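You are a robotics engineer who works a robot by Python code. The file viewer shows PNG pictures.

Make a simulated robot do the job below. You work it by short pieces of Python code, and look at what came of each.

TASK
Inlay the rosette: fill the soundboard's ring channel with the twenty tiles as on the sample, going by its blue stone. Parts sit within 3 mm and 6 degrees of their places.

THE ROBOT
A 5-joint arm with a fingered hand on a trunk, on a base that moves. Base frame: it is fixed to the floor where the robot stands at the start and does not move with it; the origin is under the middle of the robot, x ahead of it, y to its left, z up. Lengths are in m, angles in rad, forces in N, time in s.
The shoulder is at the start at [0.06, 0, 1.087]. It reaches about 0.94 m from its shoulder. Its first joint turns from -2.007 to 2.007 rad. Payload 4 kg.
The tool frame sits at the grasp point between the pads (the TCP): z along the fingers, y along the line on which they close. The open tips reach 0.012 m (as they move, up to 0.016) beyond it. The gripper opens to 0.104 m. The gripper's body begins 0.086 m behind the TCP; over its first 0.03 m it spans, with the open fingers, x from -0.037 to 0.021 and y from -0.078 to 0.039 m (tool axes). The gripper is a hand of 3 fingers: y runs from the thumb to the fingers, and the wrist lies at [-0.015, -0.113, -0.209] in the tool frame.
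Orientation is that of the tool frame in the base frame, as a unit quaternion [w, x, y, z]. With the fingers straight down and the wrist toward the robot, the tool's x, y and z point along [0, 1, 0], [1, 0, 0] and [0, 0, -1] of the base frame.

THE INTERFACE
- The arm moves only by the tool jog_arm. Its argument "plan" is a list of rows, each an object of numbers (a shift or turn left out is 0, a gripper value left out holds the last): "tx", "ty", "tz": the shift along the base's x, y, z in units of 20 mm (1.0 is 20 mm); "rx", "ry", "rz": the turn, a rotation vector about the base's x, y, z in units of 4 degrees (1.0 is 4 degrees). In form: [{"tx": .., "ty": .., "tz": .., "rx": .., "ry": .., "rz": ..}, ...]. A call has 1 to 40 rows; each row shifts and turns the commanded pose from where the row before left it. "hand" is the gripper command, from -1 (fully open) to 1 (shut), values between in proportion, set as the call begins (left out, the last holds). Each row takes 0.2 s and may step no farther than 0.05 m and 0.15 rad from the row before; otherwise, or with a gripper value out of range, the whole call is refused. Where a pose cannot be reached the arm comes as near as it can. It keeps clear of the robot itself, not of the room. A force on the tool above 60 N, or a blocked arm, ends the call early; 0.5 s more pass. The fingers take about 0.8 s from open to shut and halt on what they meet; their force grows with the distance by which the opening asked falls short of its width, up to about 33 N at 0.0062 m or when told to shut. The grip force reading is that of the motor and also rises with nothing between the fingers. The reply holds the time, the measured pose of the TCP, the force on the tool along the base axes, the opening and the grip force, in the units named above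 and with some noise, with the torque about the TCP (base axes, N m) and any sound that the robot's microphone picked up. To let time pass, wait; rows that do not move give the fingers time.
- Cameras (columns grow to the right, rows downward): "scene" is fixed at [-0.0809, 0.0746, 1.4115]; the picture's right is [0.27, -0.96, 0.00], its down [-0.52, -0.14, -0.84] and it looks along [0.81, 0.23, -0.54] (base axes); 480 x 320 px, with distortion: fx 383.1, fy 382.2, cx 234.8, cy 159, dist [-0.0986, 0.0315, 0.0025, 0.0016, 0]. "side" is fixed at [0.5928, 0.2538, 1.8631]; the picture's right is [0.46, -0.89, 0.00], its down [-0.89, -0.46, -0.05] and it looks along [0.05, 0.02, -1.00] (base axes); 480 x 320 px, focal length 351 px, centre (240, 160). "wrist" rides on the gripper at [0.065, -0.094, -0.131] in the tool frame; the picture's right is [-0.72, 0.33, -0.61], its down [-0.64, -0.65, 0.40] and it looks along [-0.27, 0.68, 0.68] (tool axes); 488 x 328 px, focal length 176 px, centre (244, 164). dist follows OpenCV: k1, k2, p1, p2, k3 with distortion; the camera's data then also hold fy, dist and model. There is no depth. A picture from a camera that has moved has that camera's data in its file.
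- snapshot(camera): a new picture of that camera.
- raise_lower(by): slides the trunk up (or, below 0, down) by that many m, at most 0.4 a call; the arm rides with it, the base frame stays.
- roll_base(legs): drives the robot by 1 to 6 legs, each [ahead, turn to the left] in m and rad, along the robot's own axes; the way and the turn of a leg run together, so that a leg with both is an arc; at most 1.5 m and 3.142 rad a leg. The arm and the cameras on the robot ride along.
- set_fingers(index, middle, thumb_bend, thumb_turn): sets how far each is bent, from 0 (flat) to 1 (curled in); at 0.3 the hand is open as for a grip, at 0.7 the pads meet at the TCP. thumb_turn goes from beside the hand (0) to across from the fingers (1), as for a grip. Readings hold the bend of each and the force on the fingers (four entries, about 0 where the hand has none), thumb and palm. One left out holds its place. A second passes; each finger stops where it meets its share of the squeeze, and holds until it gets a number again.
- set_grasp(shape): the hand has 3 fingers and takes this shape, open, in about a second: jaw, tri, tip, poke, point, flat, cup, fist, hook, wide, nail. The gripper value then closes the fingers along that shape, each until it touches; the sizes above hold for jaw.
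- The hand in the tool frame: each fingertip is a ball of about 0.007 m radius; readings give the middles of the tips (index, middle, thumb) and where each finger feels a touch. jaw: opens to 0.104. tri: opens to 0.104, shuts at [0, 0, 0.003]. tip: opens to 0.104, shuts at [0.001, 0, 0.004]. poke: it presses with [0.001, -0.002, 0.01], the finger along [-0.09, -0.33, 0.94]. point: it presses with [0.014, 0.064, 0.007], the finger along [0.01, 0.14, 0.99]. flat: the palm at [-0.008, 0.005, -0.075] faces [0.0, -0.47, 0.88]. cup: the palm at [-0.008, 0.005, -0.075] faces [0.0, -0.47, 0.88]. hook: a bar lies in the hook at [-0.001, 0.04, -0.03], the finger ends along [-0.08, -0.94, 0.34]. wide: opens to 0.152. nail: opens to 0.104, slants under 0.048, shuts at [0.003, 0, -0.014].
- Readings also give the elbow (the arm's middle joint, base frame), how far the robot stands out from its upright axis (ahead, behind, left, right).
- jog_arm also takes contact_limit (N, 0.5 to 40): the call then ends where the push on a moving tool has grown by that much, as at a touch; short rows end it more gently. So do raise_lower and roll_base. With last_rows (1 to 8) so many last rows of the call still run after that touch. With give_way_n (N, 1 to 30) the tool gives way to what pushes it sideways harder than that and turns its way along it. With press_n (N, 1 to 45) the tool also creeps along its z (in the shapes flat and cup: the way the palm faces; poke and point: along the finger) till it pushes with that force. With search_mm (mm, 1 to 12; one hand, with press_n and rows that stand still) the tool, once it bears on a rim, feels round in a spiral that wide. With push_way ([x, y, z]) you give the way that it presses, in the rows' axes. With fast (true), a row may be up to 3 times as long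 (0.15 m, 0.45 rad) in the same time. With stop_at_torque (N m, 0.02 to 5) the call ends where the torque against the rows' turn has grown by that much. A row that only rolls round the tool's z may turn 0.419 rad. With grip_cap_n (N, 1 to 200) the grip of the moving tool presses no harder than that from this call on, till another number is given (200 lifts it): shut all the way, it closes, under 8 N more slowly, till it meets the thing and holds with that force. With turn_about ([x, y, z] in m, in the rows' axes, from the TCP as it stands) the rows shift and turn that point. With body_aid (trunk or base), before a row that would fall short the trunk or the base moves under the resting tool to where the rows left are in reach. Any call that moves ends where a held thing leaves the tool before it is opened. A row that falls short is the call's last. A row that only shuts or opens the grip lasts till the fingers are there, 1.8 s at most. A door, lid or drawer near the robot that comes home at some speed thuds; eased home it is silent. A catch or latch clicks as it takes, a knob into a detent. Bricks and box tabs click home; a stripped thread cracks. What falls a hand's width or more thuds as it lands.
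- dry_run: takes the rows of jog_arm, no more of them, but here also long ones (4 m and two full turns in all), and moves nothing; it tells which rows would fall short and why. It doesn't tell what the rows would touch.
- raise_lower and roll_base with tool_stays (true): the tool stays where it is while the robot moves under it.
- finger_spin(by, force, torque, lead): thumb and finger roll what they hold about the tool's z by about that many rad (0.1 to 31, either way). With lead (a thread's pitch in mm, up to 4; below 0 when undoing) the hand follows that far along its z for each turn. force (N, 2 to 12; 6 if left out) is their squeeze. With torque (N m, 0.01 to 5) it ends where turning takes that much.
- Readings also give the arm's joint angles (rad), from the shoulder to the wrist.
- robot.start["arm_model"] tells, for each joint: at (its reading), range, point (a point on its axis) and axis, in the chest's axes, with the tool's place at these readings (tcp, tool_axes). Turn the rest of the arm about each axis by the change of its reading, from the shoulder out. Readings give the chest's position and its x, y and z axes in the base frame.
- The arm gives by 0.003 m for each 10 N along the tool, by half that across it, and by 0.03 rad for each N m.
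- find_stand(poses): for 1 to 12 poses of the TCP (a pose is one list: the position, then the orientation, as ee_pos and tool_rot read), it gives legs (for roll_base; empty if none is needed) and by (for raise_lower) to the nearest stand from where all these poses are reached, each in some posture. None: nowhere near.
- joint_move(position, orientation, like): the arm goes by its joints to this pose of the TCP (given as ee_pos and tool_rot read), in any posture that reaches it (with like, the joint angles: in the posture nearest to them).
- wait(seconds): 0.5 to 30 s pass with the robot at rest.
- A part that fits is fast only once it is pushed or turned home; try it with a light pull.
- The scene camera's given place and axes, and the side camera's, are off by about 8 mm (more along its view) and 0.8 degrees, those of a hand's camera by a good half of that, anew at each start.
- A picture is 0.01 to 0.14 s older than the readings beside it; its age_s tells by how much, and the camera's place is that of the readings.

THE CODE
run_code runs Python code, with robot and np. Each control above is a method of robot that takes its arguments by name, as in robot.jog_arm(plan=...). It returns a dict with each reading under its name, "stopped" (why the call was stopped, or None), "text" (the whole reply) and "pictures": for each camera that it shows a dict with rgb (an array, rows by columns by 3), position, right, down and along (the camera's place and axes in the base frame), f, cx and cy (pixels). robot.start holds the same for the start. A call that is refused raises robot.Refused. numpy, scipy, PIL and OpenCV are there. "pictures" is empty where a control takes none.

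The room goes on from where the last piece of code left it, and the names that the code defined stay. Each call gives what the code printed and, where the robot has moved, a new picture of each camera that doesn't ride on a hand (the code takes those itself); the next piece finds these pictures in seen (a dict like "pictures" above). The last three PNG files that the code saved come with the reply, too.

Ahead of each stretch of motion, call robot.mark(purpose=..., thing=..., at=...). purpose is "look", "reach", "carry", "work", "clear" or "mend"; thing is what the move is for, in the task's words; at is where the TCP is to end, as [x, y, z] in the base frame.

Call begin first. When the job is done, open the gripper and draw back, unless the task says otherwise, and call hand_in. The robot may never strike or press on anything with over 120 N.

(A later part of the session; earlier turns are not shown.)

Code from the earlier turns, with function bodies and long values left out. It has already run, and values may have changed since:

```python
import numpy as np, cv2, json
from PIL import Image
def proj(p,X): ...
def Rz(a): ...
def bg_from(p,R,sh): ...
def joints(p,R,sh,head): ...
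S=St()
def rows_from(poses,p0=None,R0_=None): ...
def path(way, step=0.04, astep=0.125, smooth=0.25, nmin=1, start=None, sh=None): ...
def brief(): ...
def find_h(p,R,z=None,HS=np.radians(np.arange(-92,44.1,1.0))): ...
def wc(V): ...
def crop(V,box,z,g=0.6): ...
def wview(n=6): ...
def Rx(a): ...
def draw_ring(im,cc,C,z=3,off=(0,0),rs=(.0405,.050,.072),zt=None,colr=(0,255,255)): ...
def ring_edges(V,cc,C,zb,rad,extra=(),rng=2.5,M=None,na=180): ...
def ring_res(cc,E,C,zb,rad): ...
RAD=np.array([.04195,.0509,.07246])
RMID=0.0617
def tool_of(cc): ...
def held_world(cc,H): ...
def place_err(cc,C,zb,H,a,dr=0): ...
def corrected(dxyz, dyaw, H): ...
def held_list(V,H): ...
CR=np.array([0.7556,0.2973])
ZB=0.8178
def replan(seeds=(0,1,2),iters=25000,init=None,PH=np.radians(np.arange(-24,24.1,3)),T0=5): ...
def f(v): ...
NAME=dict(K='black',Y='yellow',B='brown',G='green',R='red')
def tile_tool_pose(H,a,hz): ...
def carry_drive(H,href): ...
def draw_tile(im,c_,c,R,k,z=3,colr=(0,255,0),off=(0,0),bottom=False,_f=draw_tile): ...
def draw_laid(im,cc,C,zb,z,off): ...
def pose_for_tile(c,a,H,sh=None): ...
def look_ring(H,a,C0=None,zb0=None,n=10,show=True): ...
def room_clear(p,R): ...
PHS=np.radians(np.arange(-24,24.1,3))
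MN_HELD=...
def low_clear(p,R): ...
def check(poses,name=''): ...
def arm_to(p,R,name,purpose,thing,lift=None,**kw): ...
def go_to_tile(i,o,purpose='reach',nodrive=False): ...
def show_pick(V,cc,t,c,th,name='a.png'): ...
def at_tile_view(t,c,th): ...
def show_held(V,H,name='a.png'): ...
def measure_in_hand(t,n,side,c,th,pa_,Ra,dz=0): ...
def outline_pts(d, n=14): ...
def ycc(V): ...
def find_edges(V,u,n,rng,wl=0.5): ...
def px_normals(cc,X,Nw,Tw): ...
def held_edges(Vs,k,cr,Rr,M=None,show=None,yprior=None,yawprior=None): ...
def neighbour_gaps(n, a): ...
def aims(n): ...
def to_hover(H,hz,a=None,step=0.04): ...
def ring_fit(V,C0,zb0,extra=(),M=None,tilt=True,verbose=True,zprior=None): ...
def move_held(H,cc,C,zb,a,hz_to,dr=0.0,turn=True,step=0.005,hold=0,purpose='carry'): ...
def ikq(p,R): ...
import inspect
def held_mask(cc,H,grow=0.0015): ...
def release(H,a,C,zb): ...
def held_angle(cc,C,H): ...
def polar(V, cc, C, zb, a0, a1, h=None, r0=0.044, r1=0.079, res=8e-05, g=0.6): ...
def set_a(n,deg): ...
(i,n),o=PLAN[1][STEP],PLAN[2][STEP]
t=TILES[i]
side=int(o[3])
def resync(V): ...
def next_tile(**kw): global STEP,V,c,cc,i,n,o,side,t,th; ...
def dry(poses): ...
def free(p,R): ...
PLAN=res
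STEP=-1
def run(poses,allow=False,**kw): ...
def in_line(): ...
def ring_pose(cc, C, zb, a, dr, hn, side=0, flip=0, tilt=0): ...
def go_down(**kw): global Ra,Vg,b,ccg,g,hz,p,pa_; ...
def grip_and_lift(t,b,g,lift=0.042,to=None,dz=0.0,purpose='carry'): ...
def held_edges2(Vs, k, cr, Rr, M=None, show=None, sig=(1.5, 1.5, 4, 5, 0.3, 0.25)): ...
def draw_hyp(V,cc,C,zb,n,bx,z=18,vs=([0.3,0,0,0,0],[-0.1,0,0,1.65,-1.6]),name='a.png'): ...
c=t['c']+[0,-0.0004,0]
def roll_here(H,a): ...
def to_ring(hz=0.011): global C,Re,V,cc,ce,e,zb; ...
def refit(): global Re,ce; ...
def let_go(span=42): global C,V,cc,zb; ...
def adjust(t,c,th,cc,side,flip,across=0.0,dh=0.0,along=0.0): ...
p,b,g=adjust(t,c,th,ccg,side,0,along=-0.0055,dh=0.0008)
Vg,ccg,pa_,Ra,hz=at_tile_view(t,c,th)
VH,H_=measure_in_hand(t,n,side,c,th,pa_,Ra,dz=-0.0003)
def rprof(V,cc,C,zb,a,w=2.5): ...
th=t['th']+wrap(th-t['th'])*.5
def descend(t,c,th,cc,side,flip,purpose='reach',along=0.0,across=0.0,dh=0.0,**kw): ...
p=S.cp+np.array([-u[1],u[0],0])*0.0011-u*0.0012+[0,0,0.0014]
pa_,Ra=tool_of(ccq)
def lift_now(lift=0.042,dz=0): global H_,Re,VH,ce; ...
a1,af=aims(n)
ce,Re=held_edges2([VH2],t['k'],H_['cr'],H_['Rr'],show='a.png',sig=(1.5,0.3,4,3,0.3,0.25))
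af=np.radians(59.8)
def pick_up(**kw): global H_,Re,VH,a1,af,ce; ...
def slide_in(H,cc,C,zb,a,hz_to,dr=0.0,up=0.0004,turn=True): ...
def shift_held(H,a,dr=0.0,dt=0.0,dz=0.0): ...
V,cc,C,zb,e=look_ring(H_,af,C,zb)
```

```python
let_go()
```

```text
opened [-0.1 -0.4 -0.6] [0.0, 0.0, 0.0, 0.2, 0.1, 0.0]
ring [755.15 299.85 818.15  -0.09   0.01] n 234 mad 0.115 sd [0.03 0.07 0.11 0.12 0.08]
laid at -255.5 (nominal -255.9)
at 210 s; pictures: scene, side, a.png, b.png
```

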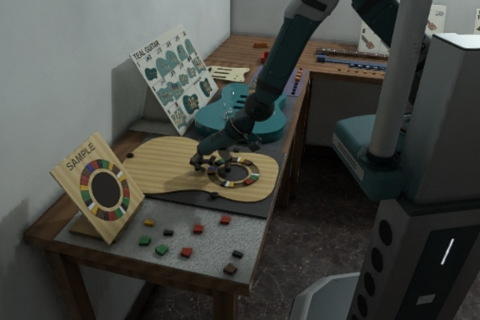

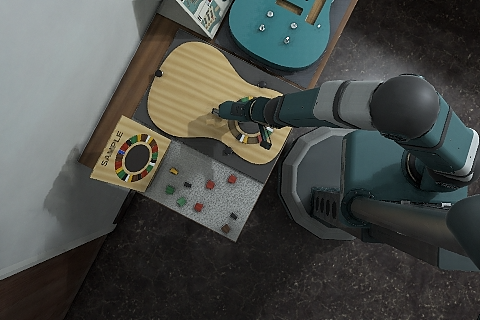

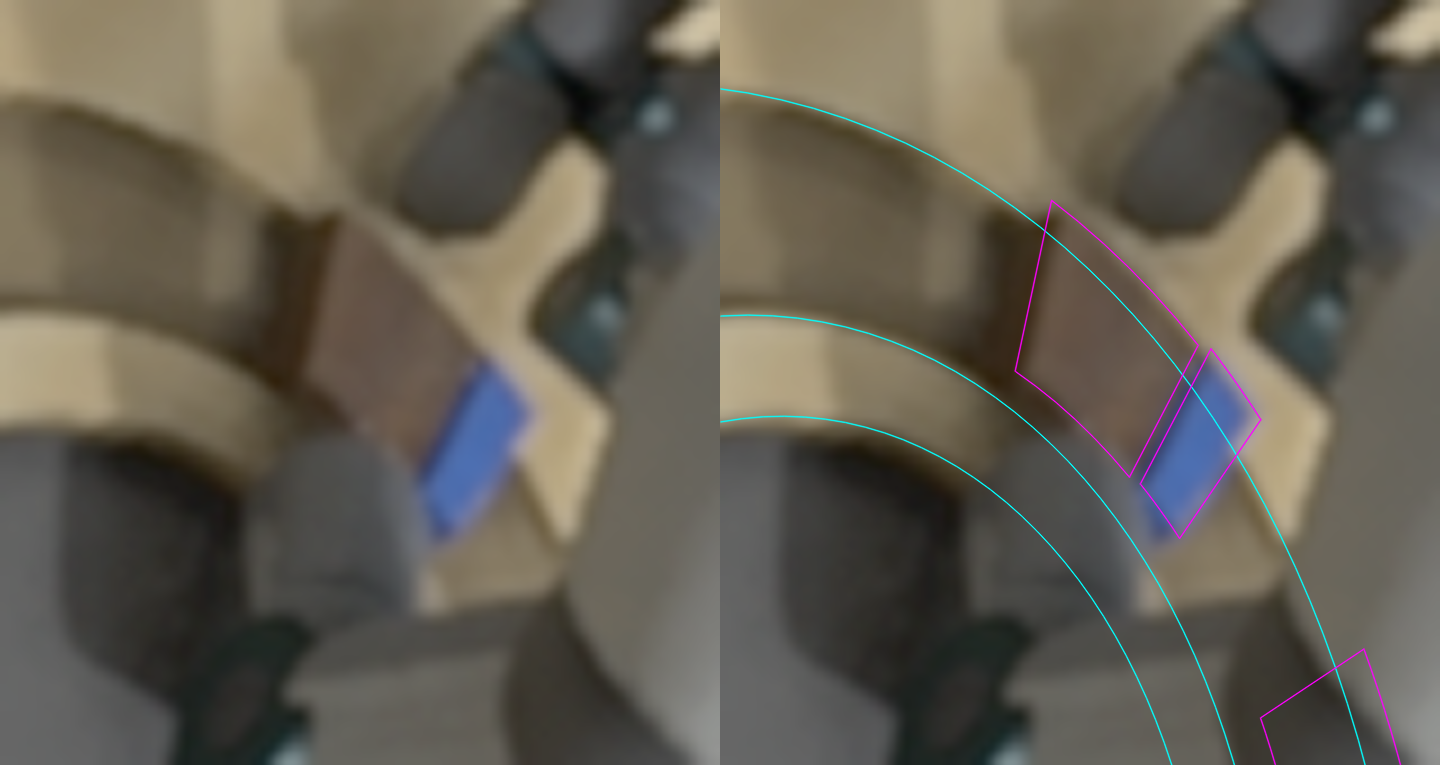

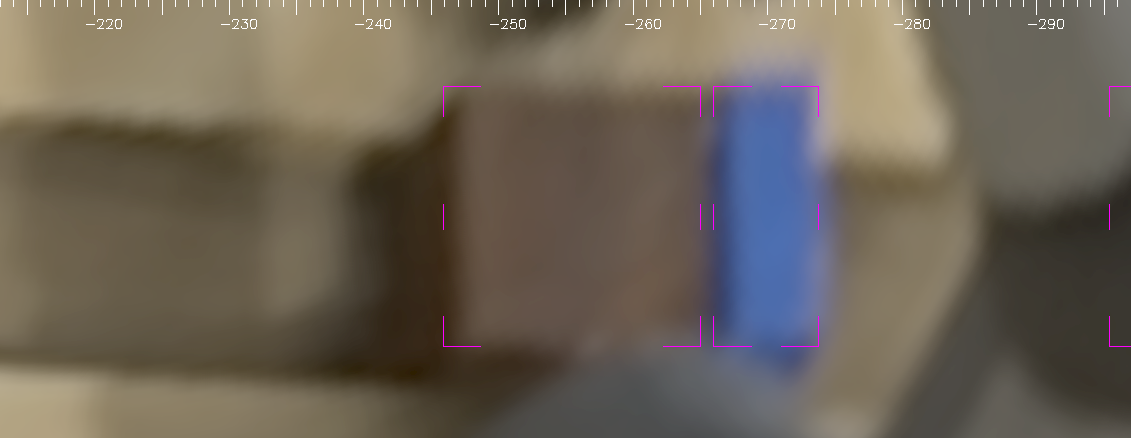

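```python
set_a(19,-256.3)
res=replan(seeds=(0,1,2,3),iters=12000,init=PLAN[1][STEP+1:],PH=PHS,T0=6)
```

```text
[np.float64(86.5), np.float64(86.5), np.float64(86.5), np.float64(86.5)]
cost 86.51273222384748 pen 0
tile  5 K  102 -> slot  9 ( 280) side 0 lean   15  h   25   ->   35f 
tile  8 R  271 -> slot  7 ( 315) side 0 lean   -9  h  -30ft ->   44f 
tile 17 K   78 -> slot 12 ( 221) side 1 lean   12  h  -15ft ->  -21  
tile 10 R   95 -> slot  0 (  76) side 0 lean  -12  h  -20   ->  -18  
tile 15 R   87 -> slot 18 ( 124) side 0 lean   -9  h  -17   ->   34  
tile  1 Y   87 -> slot 17 ( 139) side 0 lean  -12  h  -30 t ->   42  
tile  4 G  156 -> slot  8 ( 295) side 0 lean  -12  h   41   ->   25f 
tile 16 B   64 -> slot 13 ( 205) side 1 lean    9  h  -34ft ->  -44  
tile  3 G   97 -> slot 16 ( 155) side 0 lean  -24  h  -42 t ->   42
at 210 s; pictures: none, as the robot has not moved
```

```python
PLAN=res; STEP=-1
next_tile()
```

```text
tile 5 K slot 9 [25. 35. 15.] [0. 0. 1. 0. 0.] h now 23.6
lean 13.8, no drive
reach rows 8 room 0.068 low 0.046 joint margin 0.11
mat: shift [ 0.13 -2.75  0.6 ] turn [-0.15  0.11 -0.04] ncc 0.78 n 13585
tile moved [0.  0.3 0. ] -4.7 arm off [ 0.5 -1.   4.7]
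h 23.6
at 212 s; pictures: scene, side, a.png
```

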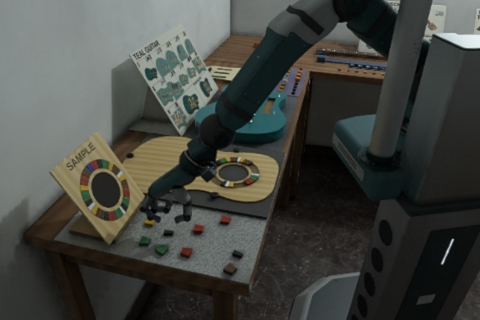

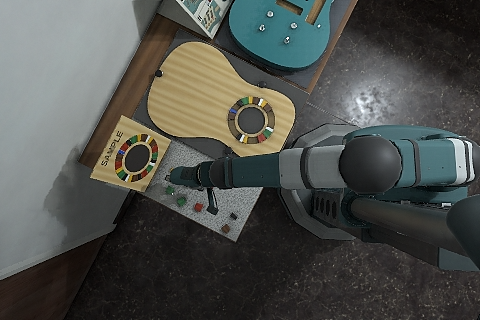

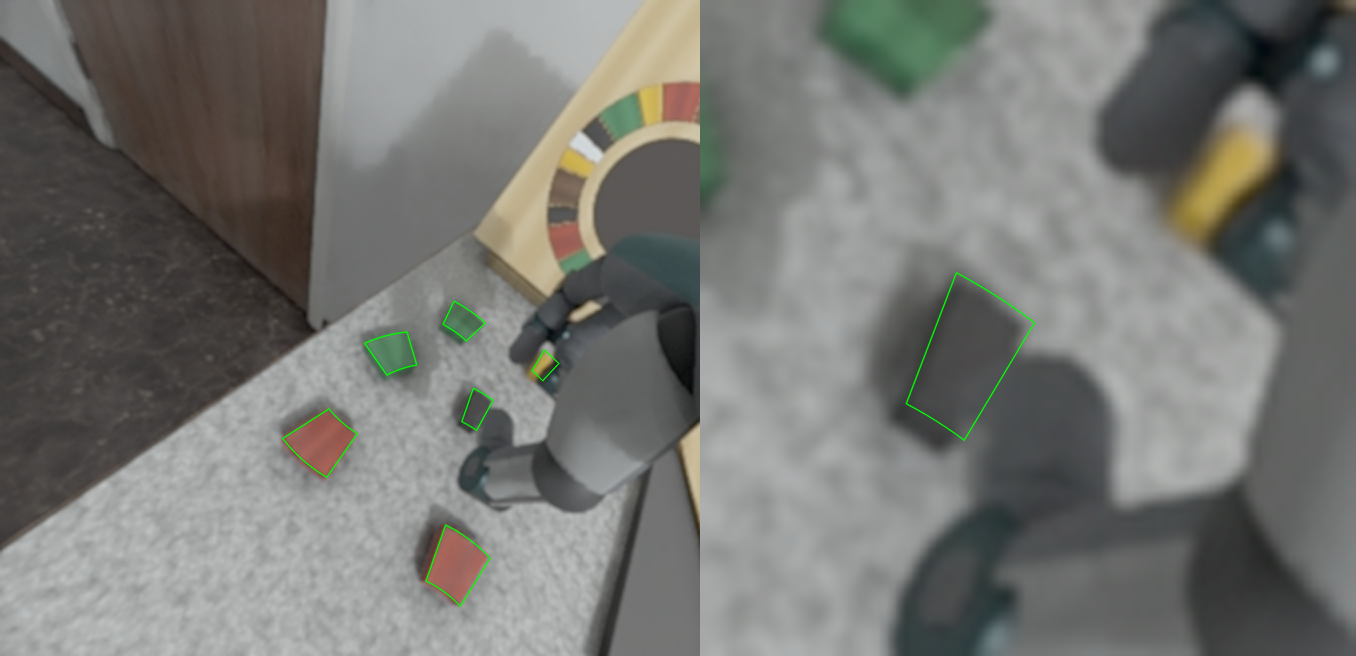

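```python
go_down()
```

```text
down rows 4 room 0.051 low 0.015 joint margin 0.11
at tile: lean 15.3 F [0.2 0.5 1.4] [0.6, 0.0, 0.0, 0.1, 0.0, 0.1] [[-0.003, 0.0169, -0.0071], None, None]
mat: shift [ 0.81 -0.66  0.53] turn [-0.1   0.07 -0.08] ncc 0.64 n 10092
tile from pinch: along -0.8 across -2.0 mm, yaw 0.2; nails over mat 1.90 mm
at 213 s; pictures: scene, side, a.png
```

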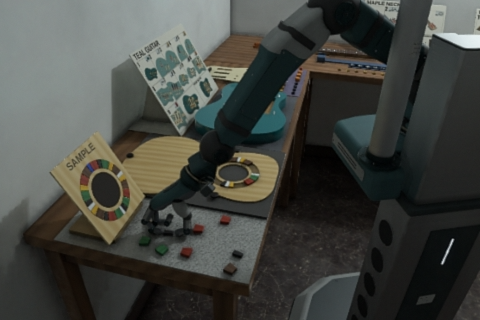

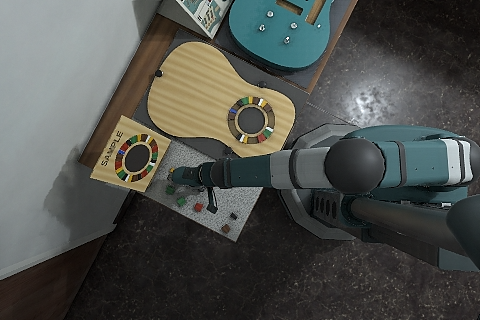

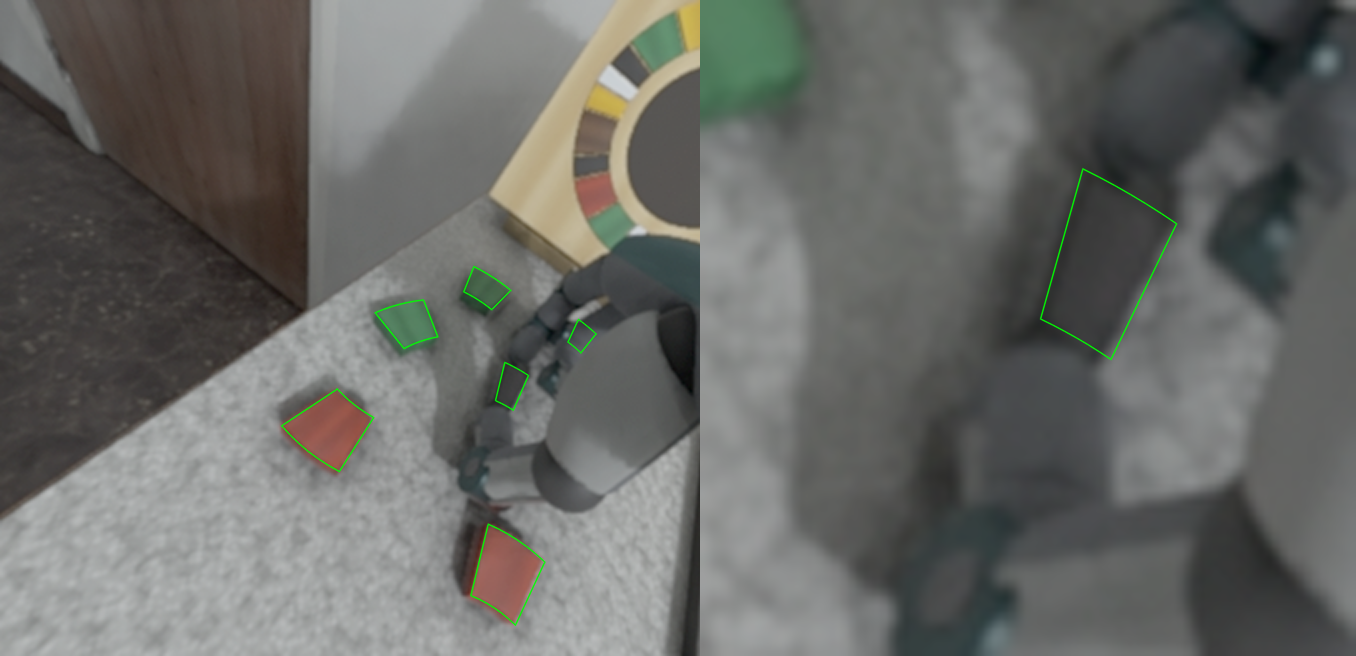

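```python
def go_down(dh=0.0,**kw):
    global p,b,g,Vg,ccg,pa_,Ra,hz
    oz=(tool_of(cc)[0]-S.cp)[2]; dh+=float(np.clip(0.65*(oz-0.0008),-0.001,0.003))
    resync(V); p,b,g=descend(t,c,th,cc,side,int(o[4]),dh=dh,**kw); Vg,ccg,pa_,Ra,hz=at_tile_view(t,c,th)
p,b,g=adjust(t,c,th,ccg,side,0,dh=-0.0003)
Vg,ccg,pa_,Ra,hz=at_tile_view(t,c,th)
```

```text
adjust rows 1 room 0.053 low 0.018 joint margin 0.12
at tile: lean 15.1 F [ 0.1  0.1 -0.6] [0.0, 0.0, 0.0, 0.0, 0.1, 0.0] None
mat: shift [ 0.66 -1.1   0.98] turn [-0.08  0.11 -0.11] ncc 0.63 n 10911
tile from pinch: along 1.3 across 0.9 mm, yaw 0.2; nails over mat 3.63 mm
at 214 s; pictures: scene, side, a.png
```

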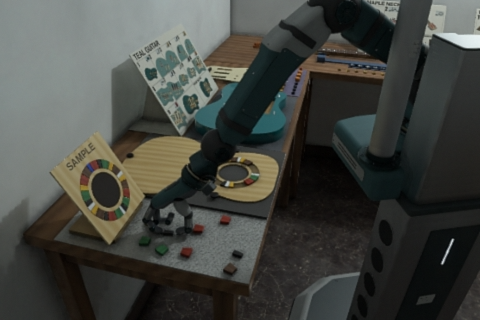

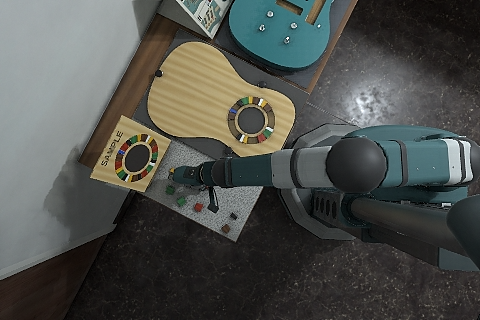

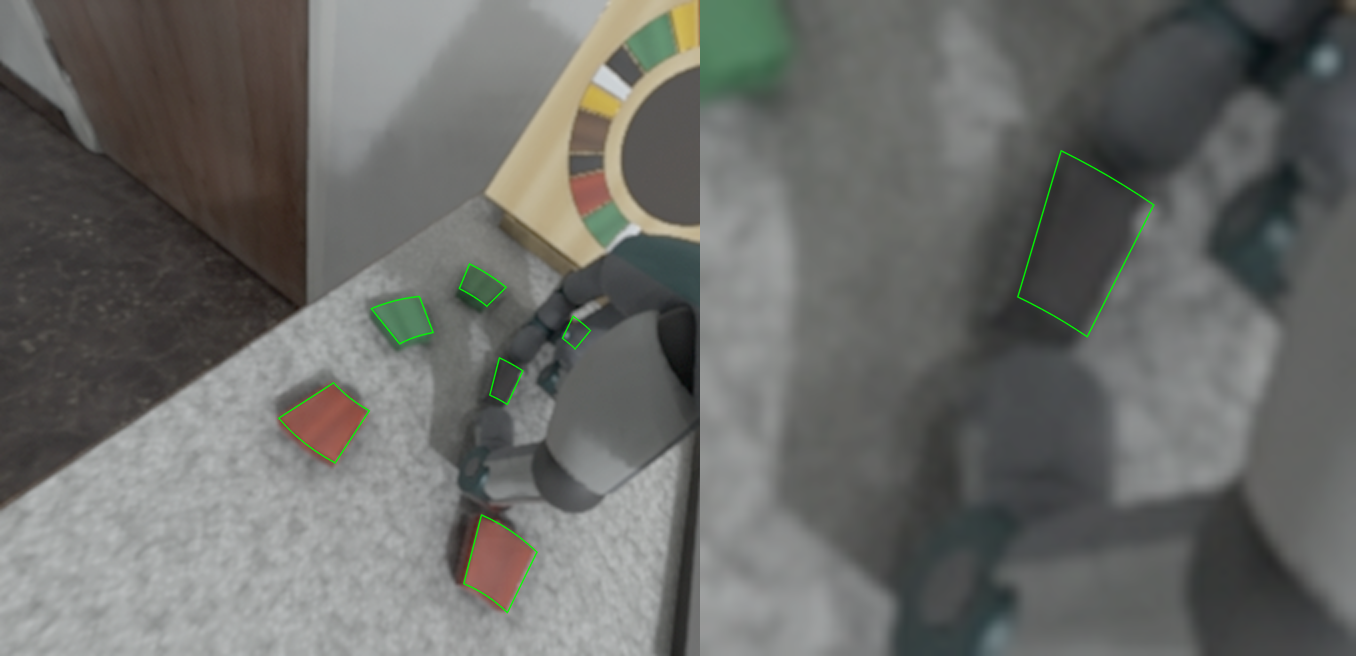

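```python
pick_up(lift=0.05)
p,R,c_=tile_tool_pose(H_,af,0); print([(np.degrees(h).round(1),f,tn) for h,f,tn in find_h(p,R,HS=np.radians(np.arange(-97,48.1,1.0)))])
```

```text
gripped: spacing 31.5 [5.6, 0.0, 0.1, 0.0, 6.3, 0.0] [[0.003, 0.0141, -0.0135], [0.0025, -0.0174, -0.0143]] [[0.0001, 0.009, -0.0075], None, [-0.0009, -0.0117, -0.008]] [ 0.7 -0.7  1.3]
lift rows 5 room 0.057 low 0.026 joint margin 0.12
lifted: spacing 31.2 [6.4, 0.1, 0.1, 0.0, 6.4, 0.0] [[0.003, 0.0141, -0.0135], [0.0025, -0.0171, -0.0138]] [[-0.0007, 0.0089, -0.0082], None, [-0.0013, -0.0117, -0.0065]]
in hand: before [ 0.4  4.3 -8.1] fit [ 0.55  1.82 -8.01] yaw change -0.0 sd [0.38 0.08 0.15] yaw to pinch 0.2
edges2: n 20 c [ 0.89  2.26 -7.89] yaw -1.5 roll -0.6 grow -0.27 px sd [1.86 0.14 1.26 3.68 0.4  0.23] rms 0.11
aims [-79.  -80.4] [None, np.float64(0.5500000000000131)]
from here: roll -12.9 deg, margin -0.06 [-1.37  0.81  1.71  1.23 -3.07]
[(np.float64(35.2), np.True_, False)]
at 217 s; pictures: scene, side, b.png, a.png
```

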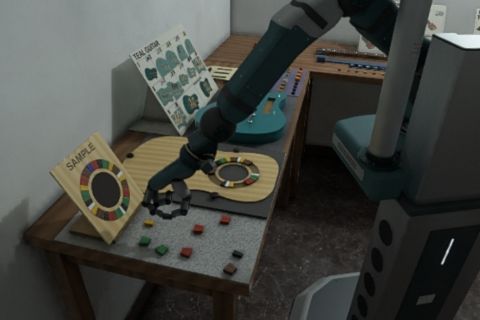

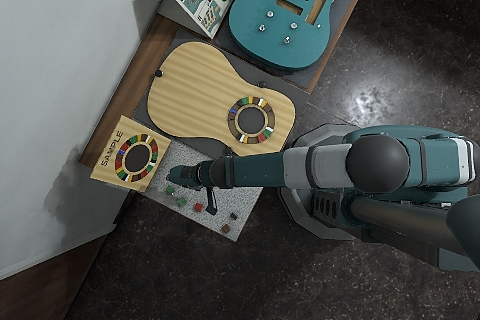

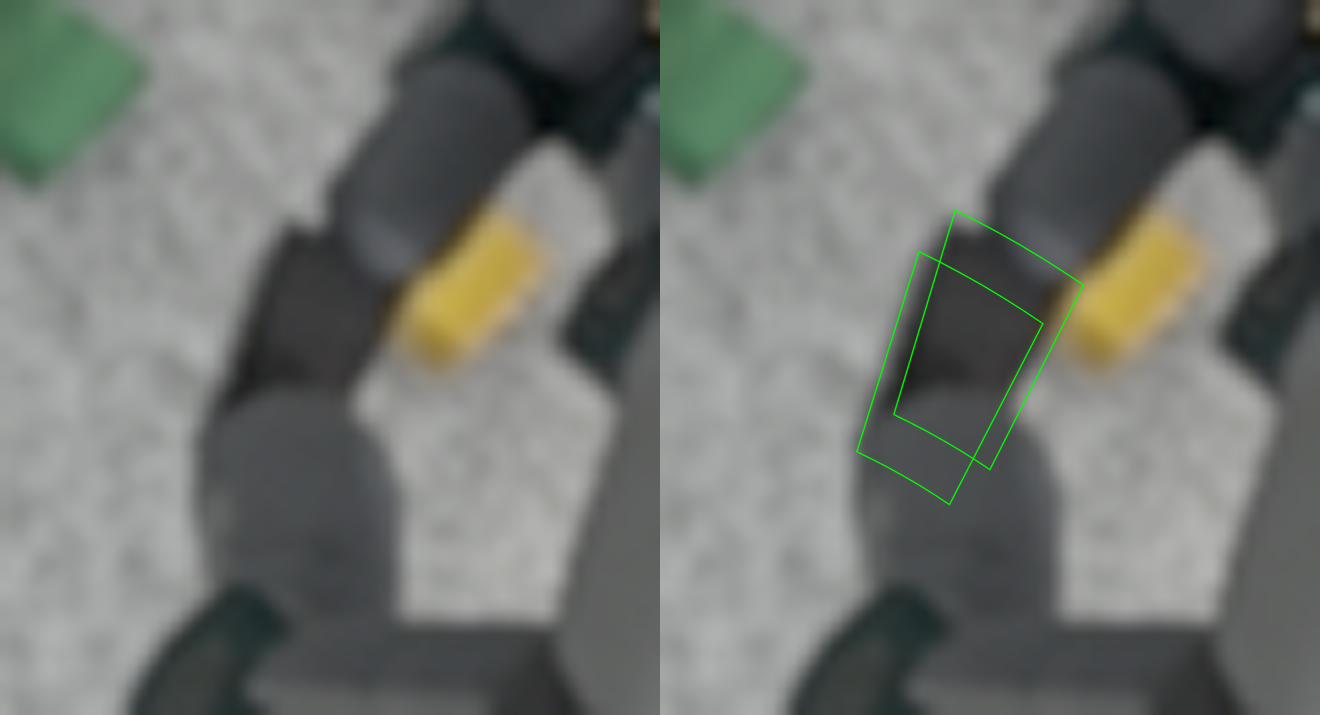

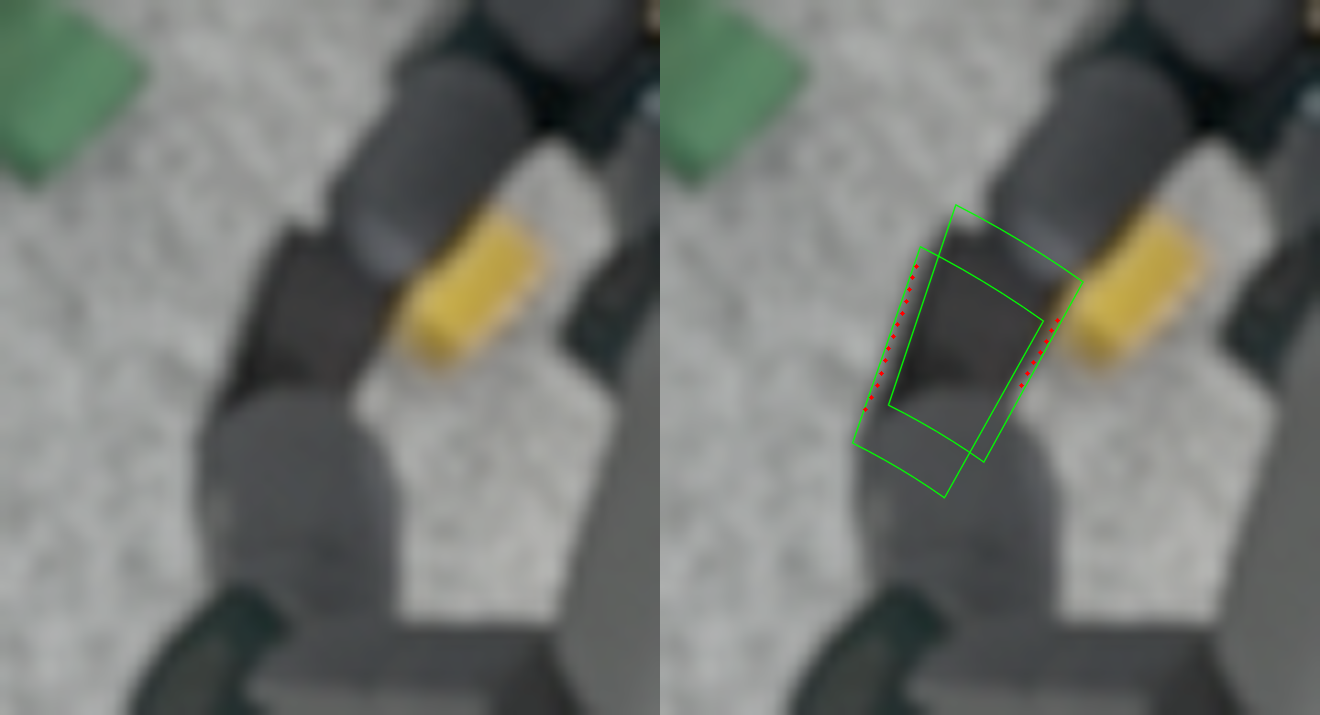

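```python
H_['cr'][:2]=[0.0007,0.0015]; H_['Rr']=H_['Rr']@Rz(np.radians(-0.7)); resync(VH)
carry_drive(H_,np.degrees(o[1])); VH2=wview(6); resync(VH2)
def hover_poses(H,hz,a,step=0.04):
    c=np.r_[CR+RMID*np.array([np.cos(a),np.sin(a)]),ZB+0.004+hz]; p,R,b,g,e=pose_for_tile(c,a,H); print('tile roll %.1f deg'%np.degrees(e))
    b0,g0,_=bg_from(S.cp,S.cR,S.sh); flip=abs(g-g0)>1.6; way=[]
    v=S.cp[:2]-p[:2]; L=np.linalg.norm(v); zt=max(p[2]+0.014,min(S.cp[2],p[2]+0.03))
    if flip: zt=0.868; way.append((np.r_[S.cp[:2]-v*.15,zt],b0+(b-b0)*.12,g0+(g-g0)*.12))
    way+=[(np.r_[p[:2]+v/L*min(0.02,L/2),zt],b,g),(p,b,g)]
    return path(way,step=step,astep=0.135,smooth=0.3)
poses=hover_poses(H_,0.013,a1)
for pp,RR in poses: print(pp.round(3),joints(pp,RR,S.sh,S.head).round(2),'room %.3f low %.3f'%(room_clear(pp,RR),low_clear(pp,RR)),'tilt %.0f'%np.degrees(np.arccos((RR@H_['Rr'])[2,2])))
print(robot.dry_run(plan=rows_from(poses))['text'])
```

```text
legs [[0.116, 0.208]] end [ 0.8806 -0.1249] 35.7 clear 0.096 margin 0.30 cost 0.0
h 35.7621857638184 hand clearance 0.07833072722452314
drove: off by mm [ 1.1 -1.4] deg 0.46 stopped None
[6.2, 0.1, 0.1, 0.0, 6.4, 0.0] [[0.003, 0.0141, -0.0135], [-0.0092, -0.0042, -0.0575], [0.0025, -0.0171, -0.0138]]
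tile roll -1.2 deg
[0.491 0.357 0.853] [-1.67  0.74  1.71  0.06  0.37] room 0.097 low 0.070 tilt 3
[0.505 0.351 0.859] [-1.67  0.72  1.72  0.13  0.25] room 0.106 low 0.078 tilt 8
[0.518 0.345 0.864] [-1.67  0.69  1.72  0.2   0.13] room 0.114 low 0.085 tilt 13
[0.529 0.341 0.866] [-1.66  0.68  1.71  0.27  0.01] room 0.120 low 0.088 tilt 17
[0.539 0.336 0.867] [-1.66  0.68  1.7   0.34 -0.12] room 0.126 low 0.088 tilt 21
[0.549 0.332 0.867] [-1.66  0.68  1.69  0.4  -0.24] room 0.131 low 0.085 tilt 24
[0.559 0.328 0.868] [-1.66  0.68  1.68  0.46 -0.36] room 0.137 low 0.082 tilt 28
[0.569 0.323 0.868] [-1.66  0.68  1.67  0.52 -0.48] room 0.144 low 0.078 tilt 30
[0.579 0.319 0.868] [-1.66  0.68  1.66  0.57 -0.6 ] room 0.150 low 0.075 tilt 33
[0.589 0.315 0.868] [-1.66  0.68  1.65  0.62 -0.72] room 0.158 low 0.071 tilt 35
[0.598 0.311 0.868] [-1.66  0.69  1.65  0.67 -0.84] room 0.165 low 0.068 tilt 36
[0.608 0.307 0.868] [-1.66  0.69  1.65  0.72 -0.96] room 0.173 low 0.065 tilt 37
[0.618 0.303 0.868] [-1.66  0.69  1.65  0.77 -1.08] room 0.181 low 0.063 tilt 37
[0.628 0.298 0.868] [-1.66  0.69  1.66  0.82 -1.2 ] room 0.190 low 0.061 tilt 37
[0.638 0.294 0.868] [-1.65  0.69  1.66  0.86 -1.33] room 0.199 low 0.061 tilt 37
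[0.648 0.29  0.868] [-1.65  0.69  1.67  0.91 -1.45] room 0.199 low 0.061 tilt 36
[0.658 0.286 0.868] [-1.64  0.69  1.68  0.95 -1.58] room 0.199 low 0.062 tilt 34
[0.668 0.281 0.868] [-1.64  0.69  1.69  0.99 -1.7 ] room 0.199 low 0.063 tilt 32
[0.678 0.277 0.868] [-1.63  0.69  1.7   1.04 -1.83] room 0.193 low 0.066 tilt 29
[0.689 0.273 0.868] [-1.61  0.69  1.71  1.08 -1.96] room 0.184 low 0.069 tilt 26
[0.699 0.268 0.868] [-1.6   0.69  1.72  1.12 -2.09] room 0.175 low 0.073 tilt 22
[0.71  0.263 0.867] [-1.58  0.69  1.73  1.17 -2.23] room 0.166 low 0.077 tilt 18
[0.721 0.259 0.867] [-1.57  0.69  1.74  1.21 -2.36] room 0.157 low 0.081 tilt 13
[0.733 0.254 0.865] [-1.54  0.7   1.75  1.25 -2.5 ] room 0.148 low 0.085 tilt 8
[0.746 0.248 0.862] [-1.52  0.71  1.75  1.29 -2.63] room 0.137 low 0.080 tilt 3
[0.761 0.242 0.843] [-1.49  0.74  1.78  1.27 -2.72] room 0.121 low 0.058 tilt 1
[0.768 0.239 0.827] [-1.47  0.76  1.8   1.23 -2.72] room 0.113 low 0.043 tilt 1
every row is in reach
fingertips at the last pose, as now bent (base frame): [[0.77, 0.225, 0.839], [0.745, 0.236, 0.88], [0.764, 0.255, 0.842]]
at 218 s; pictures: scene, side
```

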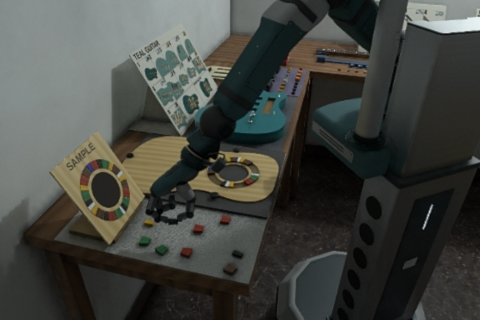

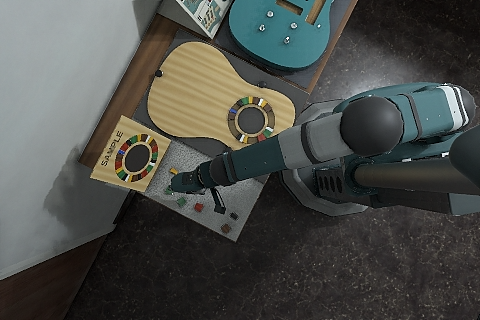

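```python
to_ring(0.014); brief()
```

```text
tile roll -1.2 deg
carry rows 27 room 0.097 low 0.044 joint margin 0.12
[6.1, 0.0, 0.1, 0.0, 6.3, 0.0] [[0.003, 0.0141, -0.0135], [0.0025, -0.0171, -0.0138]] [[-0.0009, 0.0095, -0.0078], None, [-0.0011, -0.0118, -0.0067]]
ring [750.35 294.6  812.69   5.15   1.71] n 126 mad 0.173 sd [0.31 0.25 0.45 1.12 0.74]
tile off: radial -3.12 tang 4.49 mm, yaw -0.3 deg, bottom over board 18.95 mm, tilt [-5.4 -1.9]
edges2: n 19 c [ 0.88  1.64 -7.93] yaw -0.0 roll -0.1 grow -0.25 px sd [1.8  0.16 1.55 3.66 0.4  0.23] rms 0.18
t 224.2 p [0.7677 0.2412 0.8255] err mm [-0.6  2.4 -2.4] rot err deg [-0.04 -0.08 -0.12] F [ 0.1 -0.4 -0.5] w 0.0147 ff 5.1
at 224 s; pictures: scene, side, a.png, b.png
```

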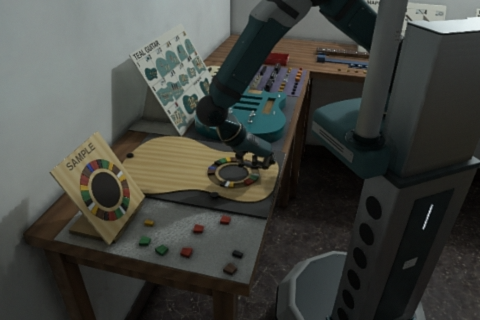

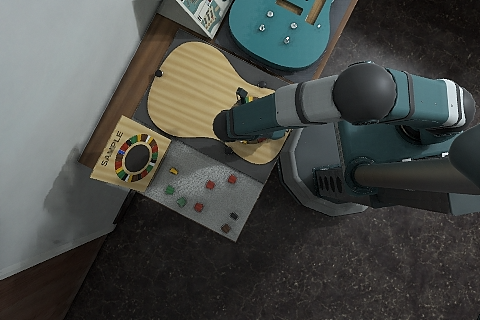

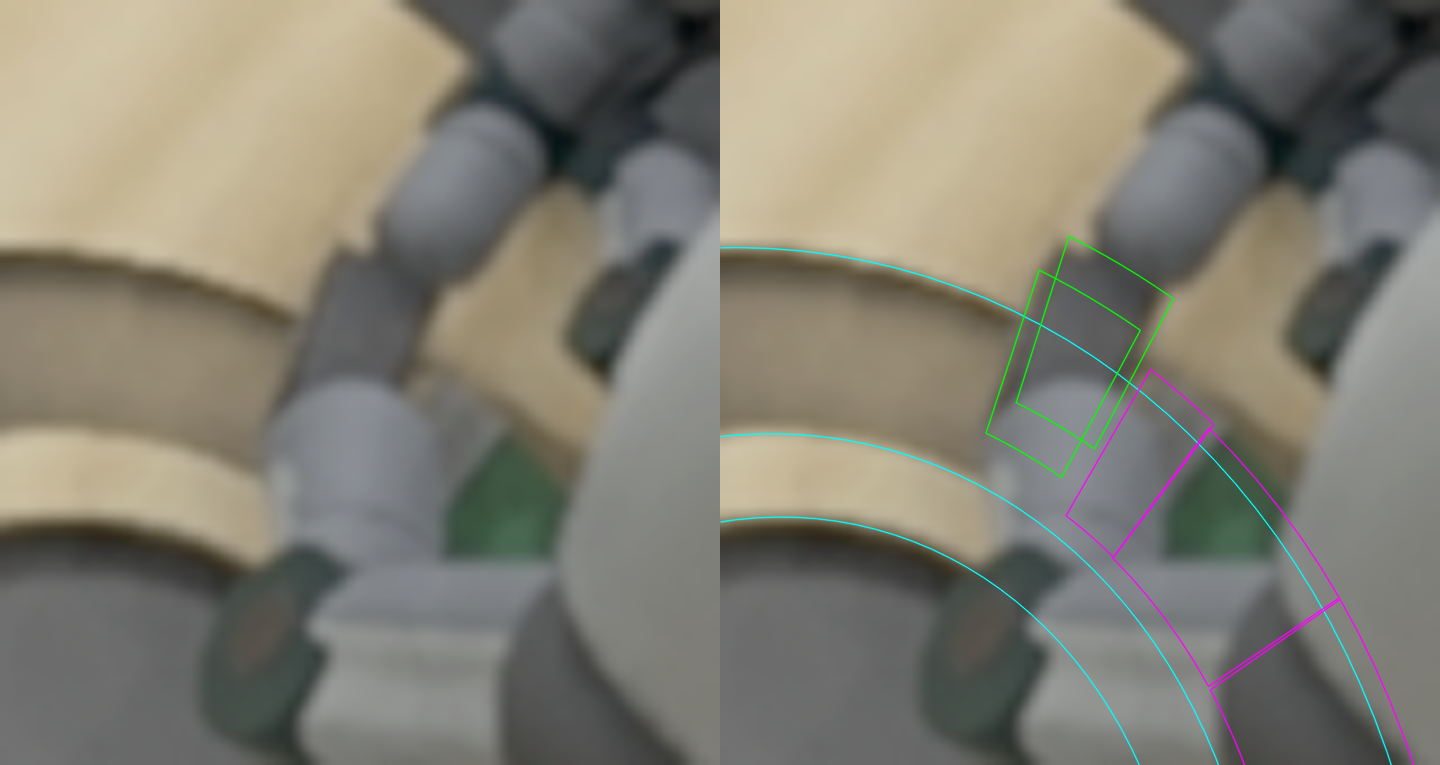

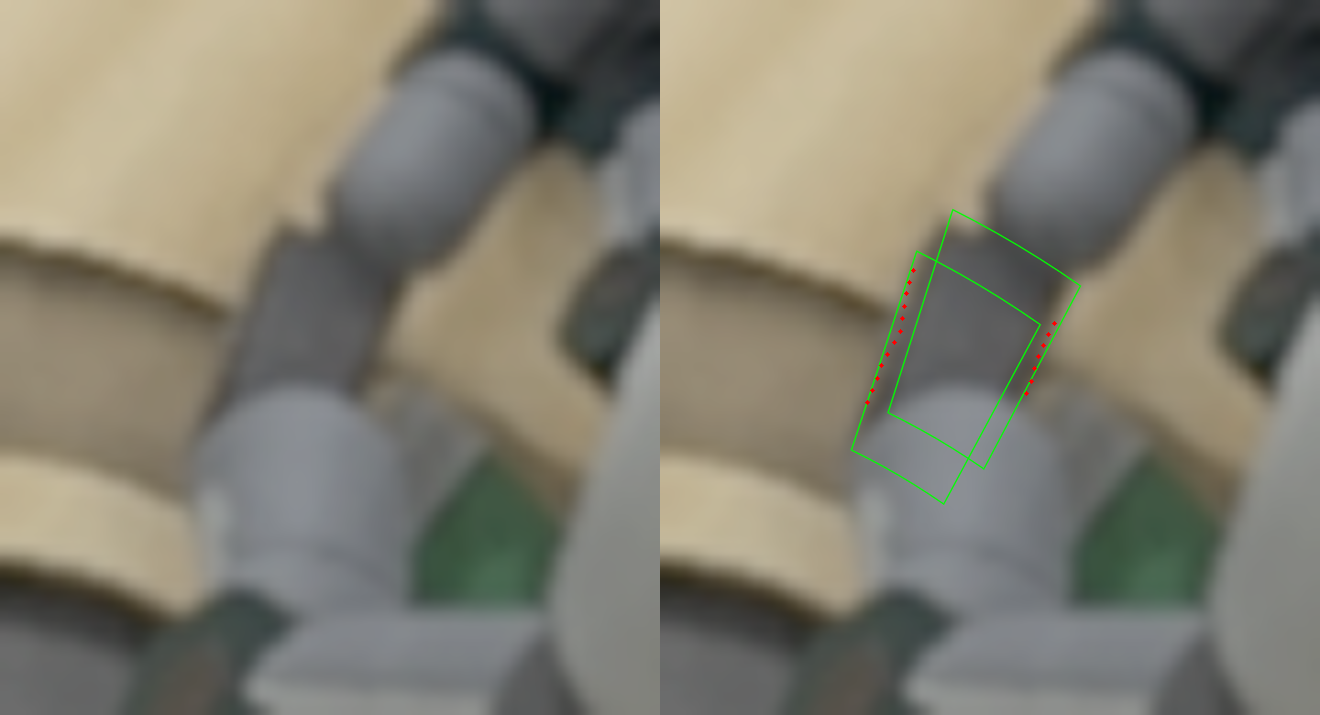

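```python
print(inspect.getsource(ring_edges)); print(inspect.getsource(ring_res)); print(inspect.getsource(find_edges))
c0=wc(V); E=ring_edges(V,c0,CR,ZB,RAD,held_list(V,H_),4,MN_HELD,na=240)
bx=(60,140,320,328); z=5; im=crop(V,bx,z); draw_ring(im,c0,CR,z,bx[:2],RAD,ZB)
print(type(E),len(E),[np.shape(x) for x in E][:6])
Image.fromarray(im).save('a.png')
```

```text
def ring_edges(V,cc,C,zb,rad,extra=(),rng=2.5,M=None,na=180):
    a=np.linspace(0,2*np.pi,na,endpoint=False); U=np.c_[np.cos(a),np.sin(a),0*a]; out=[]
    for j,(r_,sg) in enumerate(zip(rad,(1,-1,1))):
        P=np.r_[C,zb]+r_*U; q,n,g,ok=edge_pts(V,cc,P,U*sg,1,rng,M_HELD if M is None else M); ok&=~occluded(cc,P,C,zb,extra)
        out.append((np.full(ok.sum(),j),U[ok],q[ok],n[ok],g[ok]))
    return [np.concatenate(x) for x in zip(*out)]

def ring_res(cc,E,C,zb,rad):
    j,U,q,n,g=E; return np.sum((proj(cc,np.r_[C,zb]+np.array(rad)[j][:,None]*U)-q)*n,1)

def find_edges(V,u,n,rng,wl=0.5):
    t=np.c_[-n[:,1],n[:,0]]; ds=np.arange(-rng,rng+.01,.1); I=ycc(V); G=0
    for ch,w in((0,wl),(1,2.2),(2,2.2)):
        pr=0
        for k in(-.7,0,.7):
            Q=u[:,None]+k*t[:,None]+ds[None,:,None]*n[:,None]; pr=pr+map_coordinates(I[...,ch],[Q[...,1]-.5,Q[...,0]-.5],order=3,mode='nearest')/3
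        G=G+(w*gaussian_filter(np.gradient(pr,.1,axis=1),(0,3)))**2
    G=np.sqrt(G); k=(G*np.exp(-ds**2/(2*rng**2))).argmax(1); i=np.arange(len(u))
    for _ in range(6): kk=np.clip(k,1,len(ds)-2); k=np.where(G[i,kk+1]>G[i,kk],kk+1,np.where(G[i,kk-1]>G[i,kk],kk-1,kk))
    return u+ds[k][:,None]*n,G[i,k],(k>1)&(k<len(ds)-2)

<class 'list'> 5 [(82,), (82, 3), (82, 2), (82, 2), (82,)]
at 224 s; pictures: a.png
```

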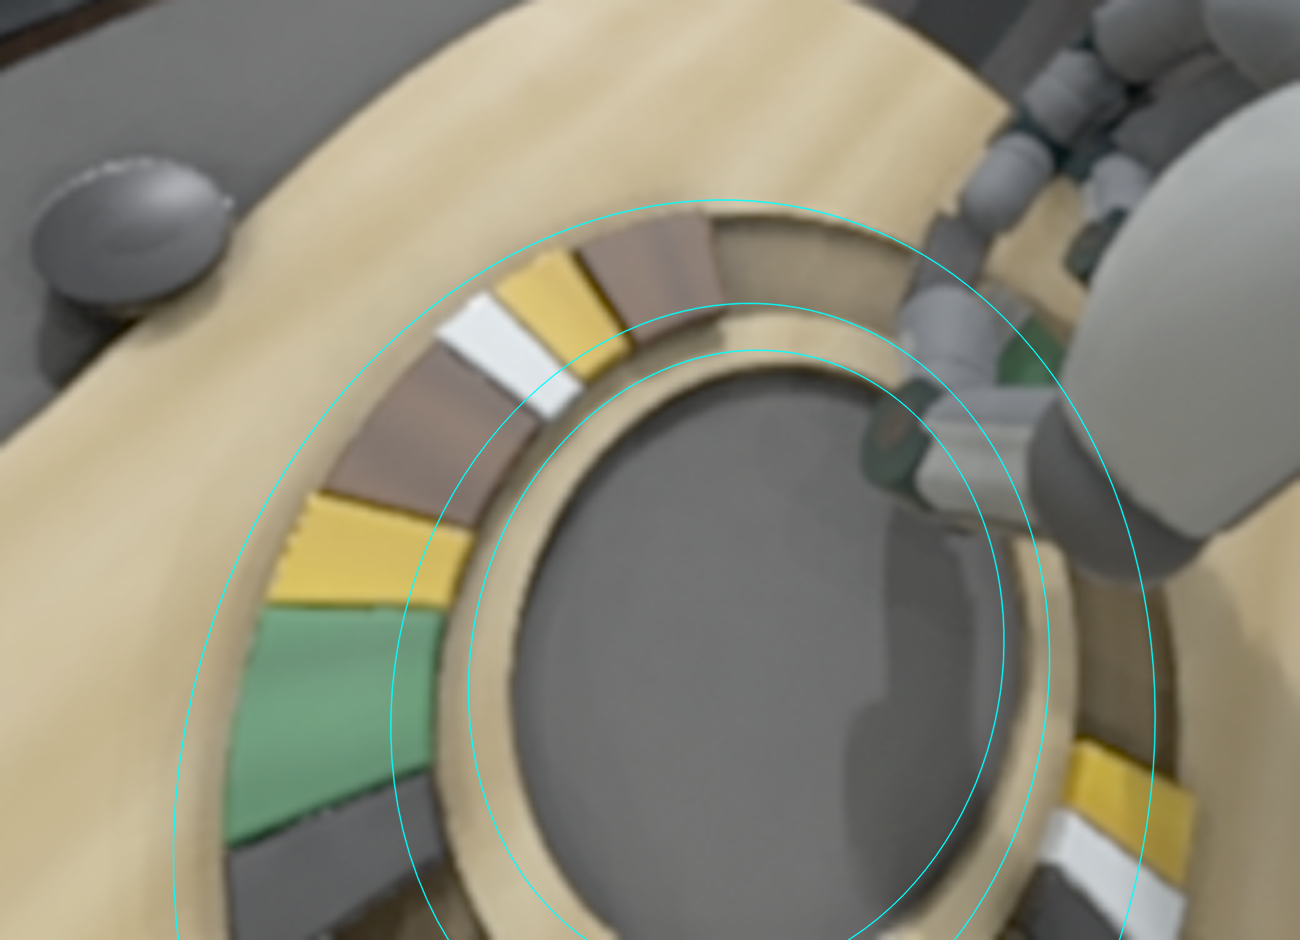

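```python
def ring_coarse(V,C0,zb0,extra,M):
    cc=wc(V); best=None; Y=cv2.GaussianBlur(np.log(V.get('f32',V['rgb']).astype(np.float32)[...,0]+8),(0,0),1.0)
    a=np.linspace(0,2*np.pi,120,endpoint=False); U=np.c_[np.cos(a),np.sin(a),0*a]
    for dz in(-.003,0,.003):
        for dx in np.arange(-.012,.0121,.001):
            for dy in np.arange(-.012,.0121,.001):
                c3=np.r_[C0+[dx,dy],zb0+dz]; ui=proj(cc,c3+(RAD[0]-.001)*U); uo=proj(cc,c3+(RAD[0]+.001)*U)
                ok=np.all((uo>2)&(uo<[485,325])&(ui>2)&(ui<[485,325]),1); ui,uo=ui[ok].astype(int),uo[ok].astype(int); w=M[uo[:,1],uo[:,0]]*M[ui[:,1],ui[:,0]]
                s=np.sum(w*np.clip(Y[uo[:,1],uo[:,0]]-Y[ui[:,1],ui[:,0]],0,.6))-abs(dz)*300
                if best is None or s>best[0]: best=(s,c3)
    return best[1][:2],best[1][2]
_look_ring=look_ring
def look_ring(H,a,C0=None,zb0=None,n=10,show=True):
    V=wview(n)
    if C0 is None: C0,zb0=ring_coarse(V,CR,ZB,(),MN_HELD)
    C,zb,cc=ring_fit(V,C0,zb0,held_list(V,H),M=MN_HELD); e=place_err(cc,C,zb,H,a)
    if show:
        bx=(210,155,290,240); im=crop(V,bx,9); im2=im.copy(); draw_ring(im2,cc,C,9,bx[:2],RAD,zb); draw_tile(im2,cc,*held_world(cc,H),H['k'],9,off=bx[:2],bottom=True); draw_laid(im2,cc,C,zb,9,bx[:2])
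        Image.fromarray(np.hstack([im,im2])).save('a.png')
    return V,cc,C,zb,e
def wide(V,cc,C,zb,name='c.png',bx=(60,140,320,328),z=5):
    im=crop(V,bx,z); draw_ring(im,cc,C,z,bx[:2],RAD,zb); draw_laid(im,cc,C,zb,z,bx[:2]); Image.fromarray(im).save(name)
V,cc,C,zb,e=look_ring(H_,a1); wide(V,cc,C,zb)
Image.fromarray(np.vstack([polar(V,cc,C,zb,70,-14)[0],polar(V,cc,C,zb,0,-84)[0]])).save('b.png')
```

```text
ring [750.22 295.33 817.39   0.     0.01] n 217 mad 0.073 sd [0.05 0.05 0.12 0.13 0.11]
tile off: radial -3.11 tang 4.38 mm, yaw -0.3 deg, bottom over board 14.44 mm, tilt [ 0.  -1.2]
at 224 s; pictures: a.png, c.png, b.png
```

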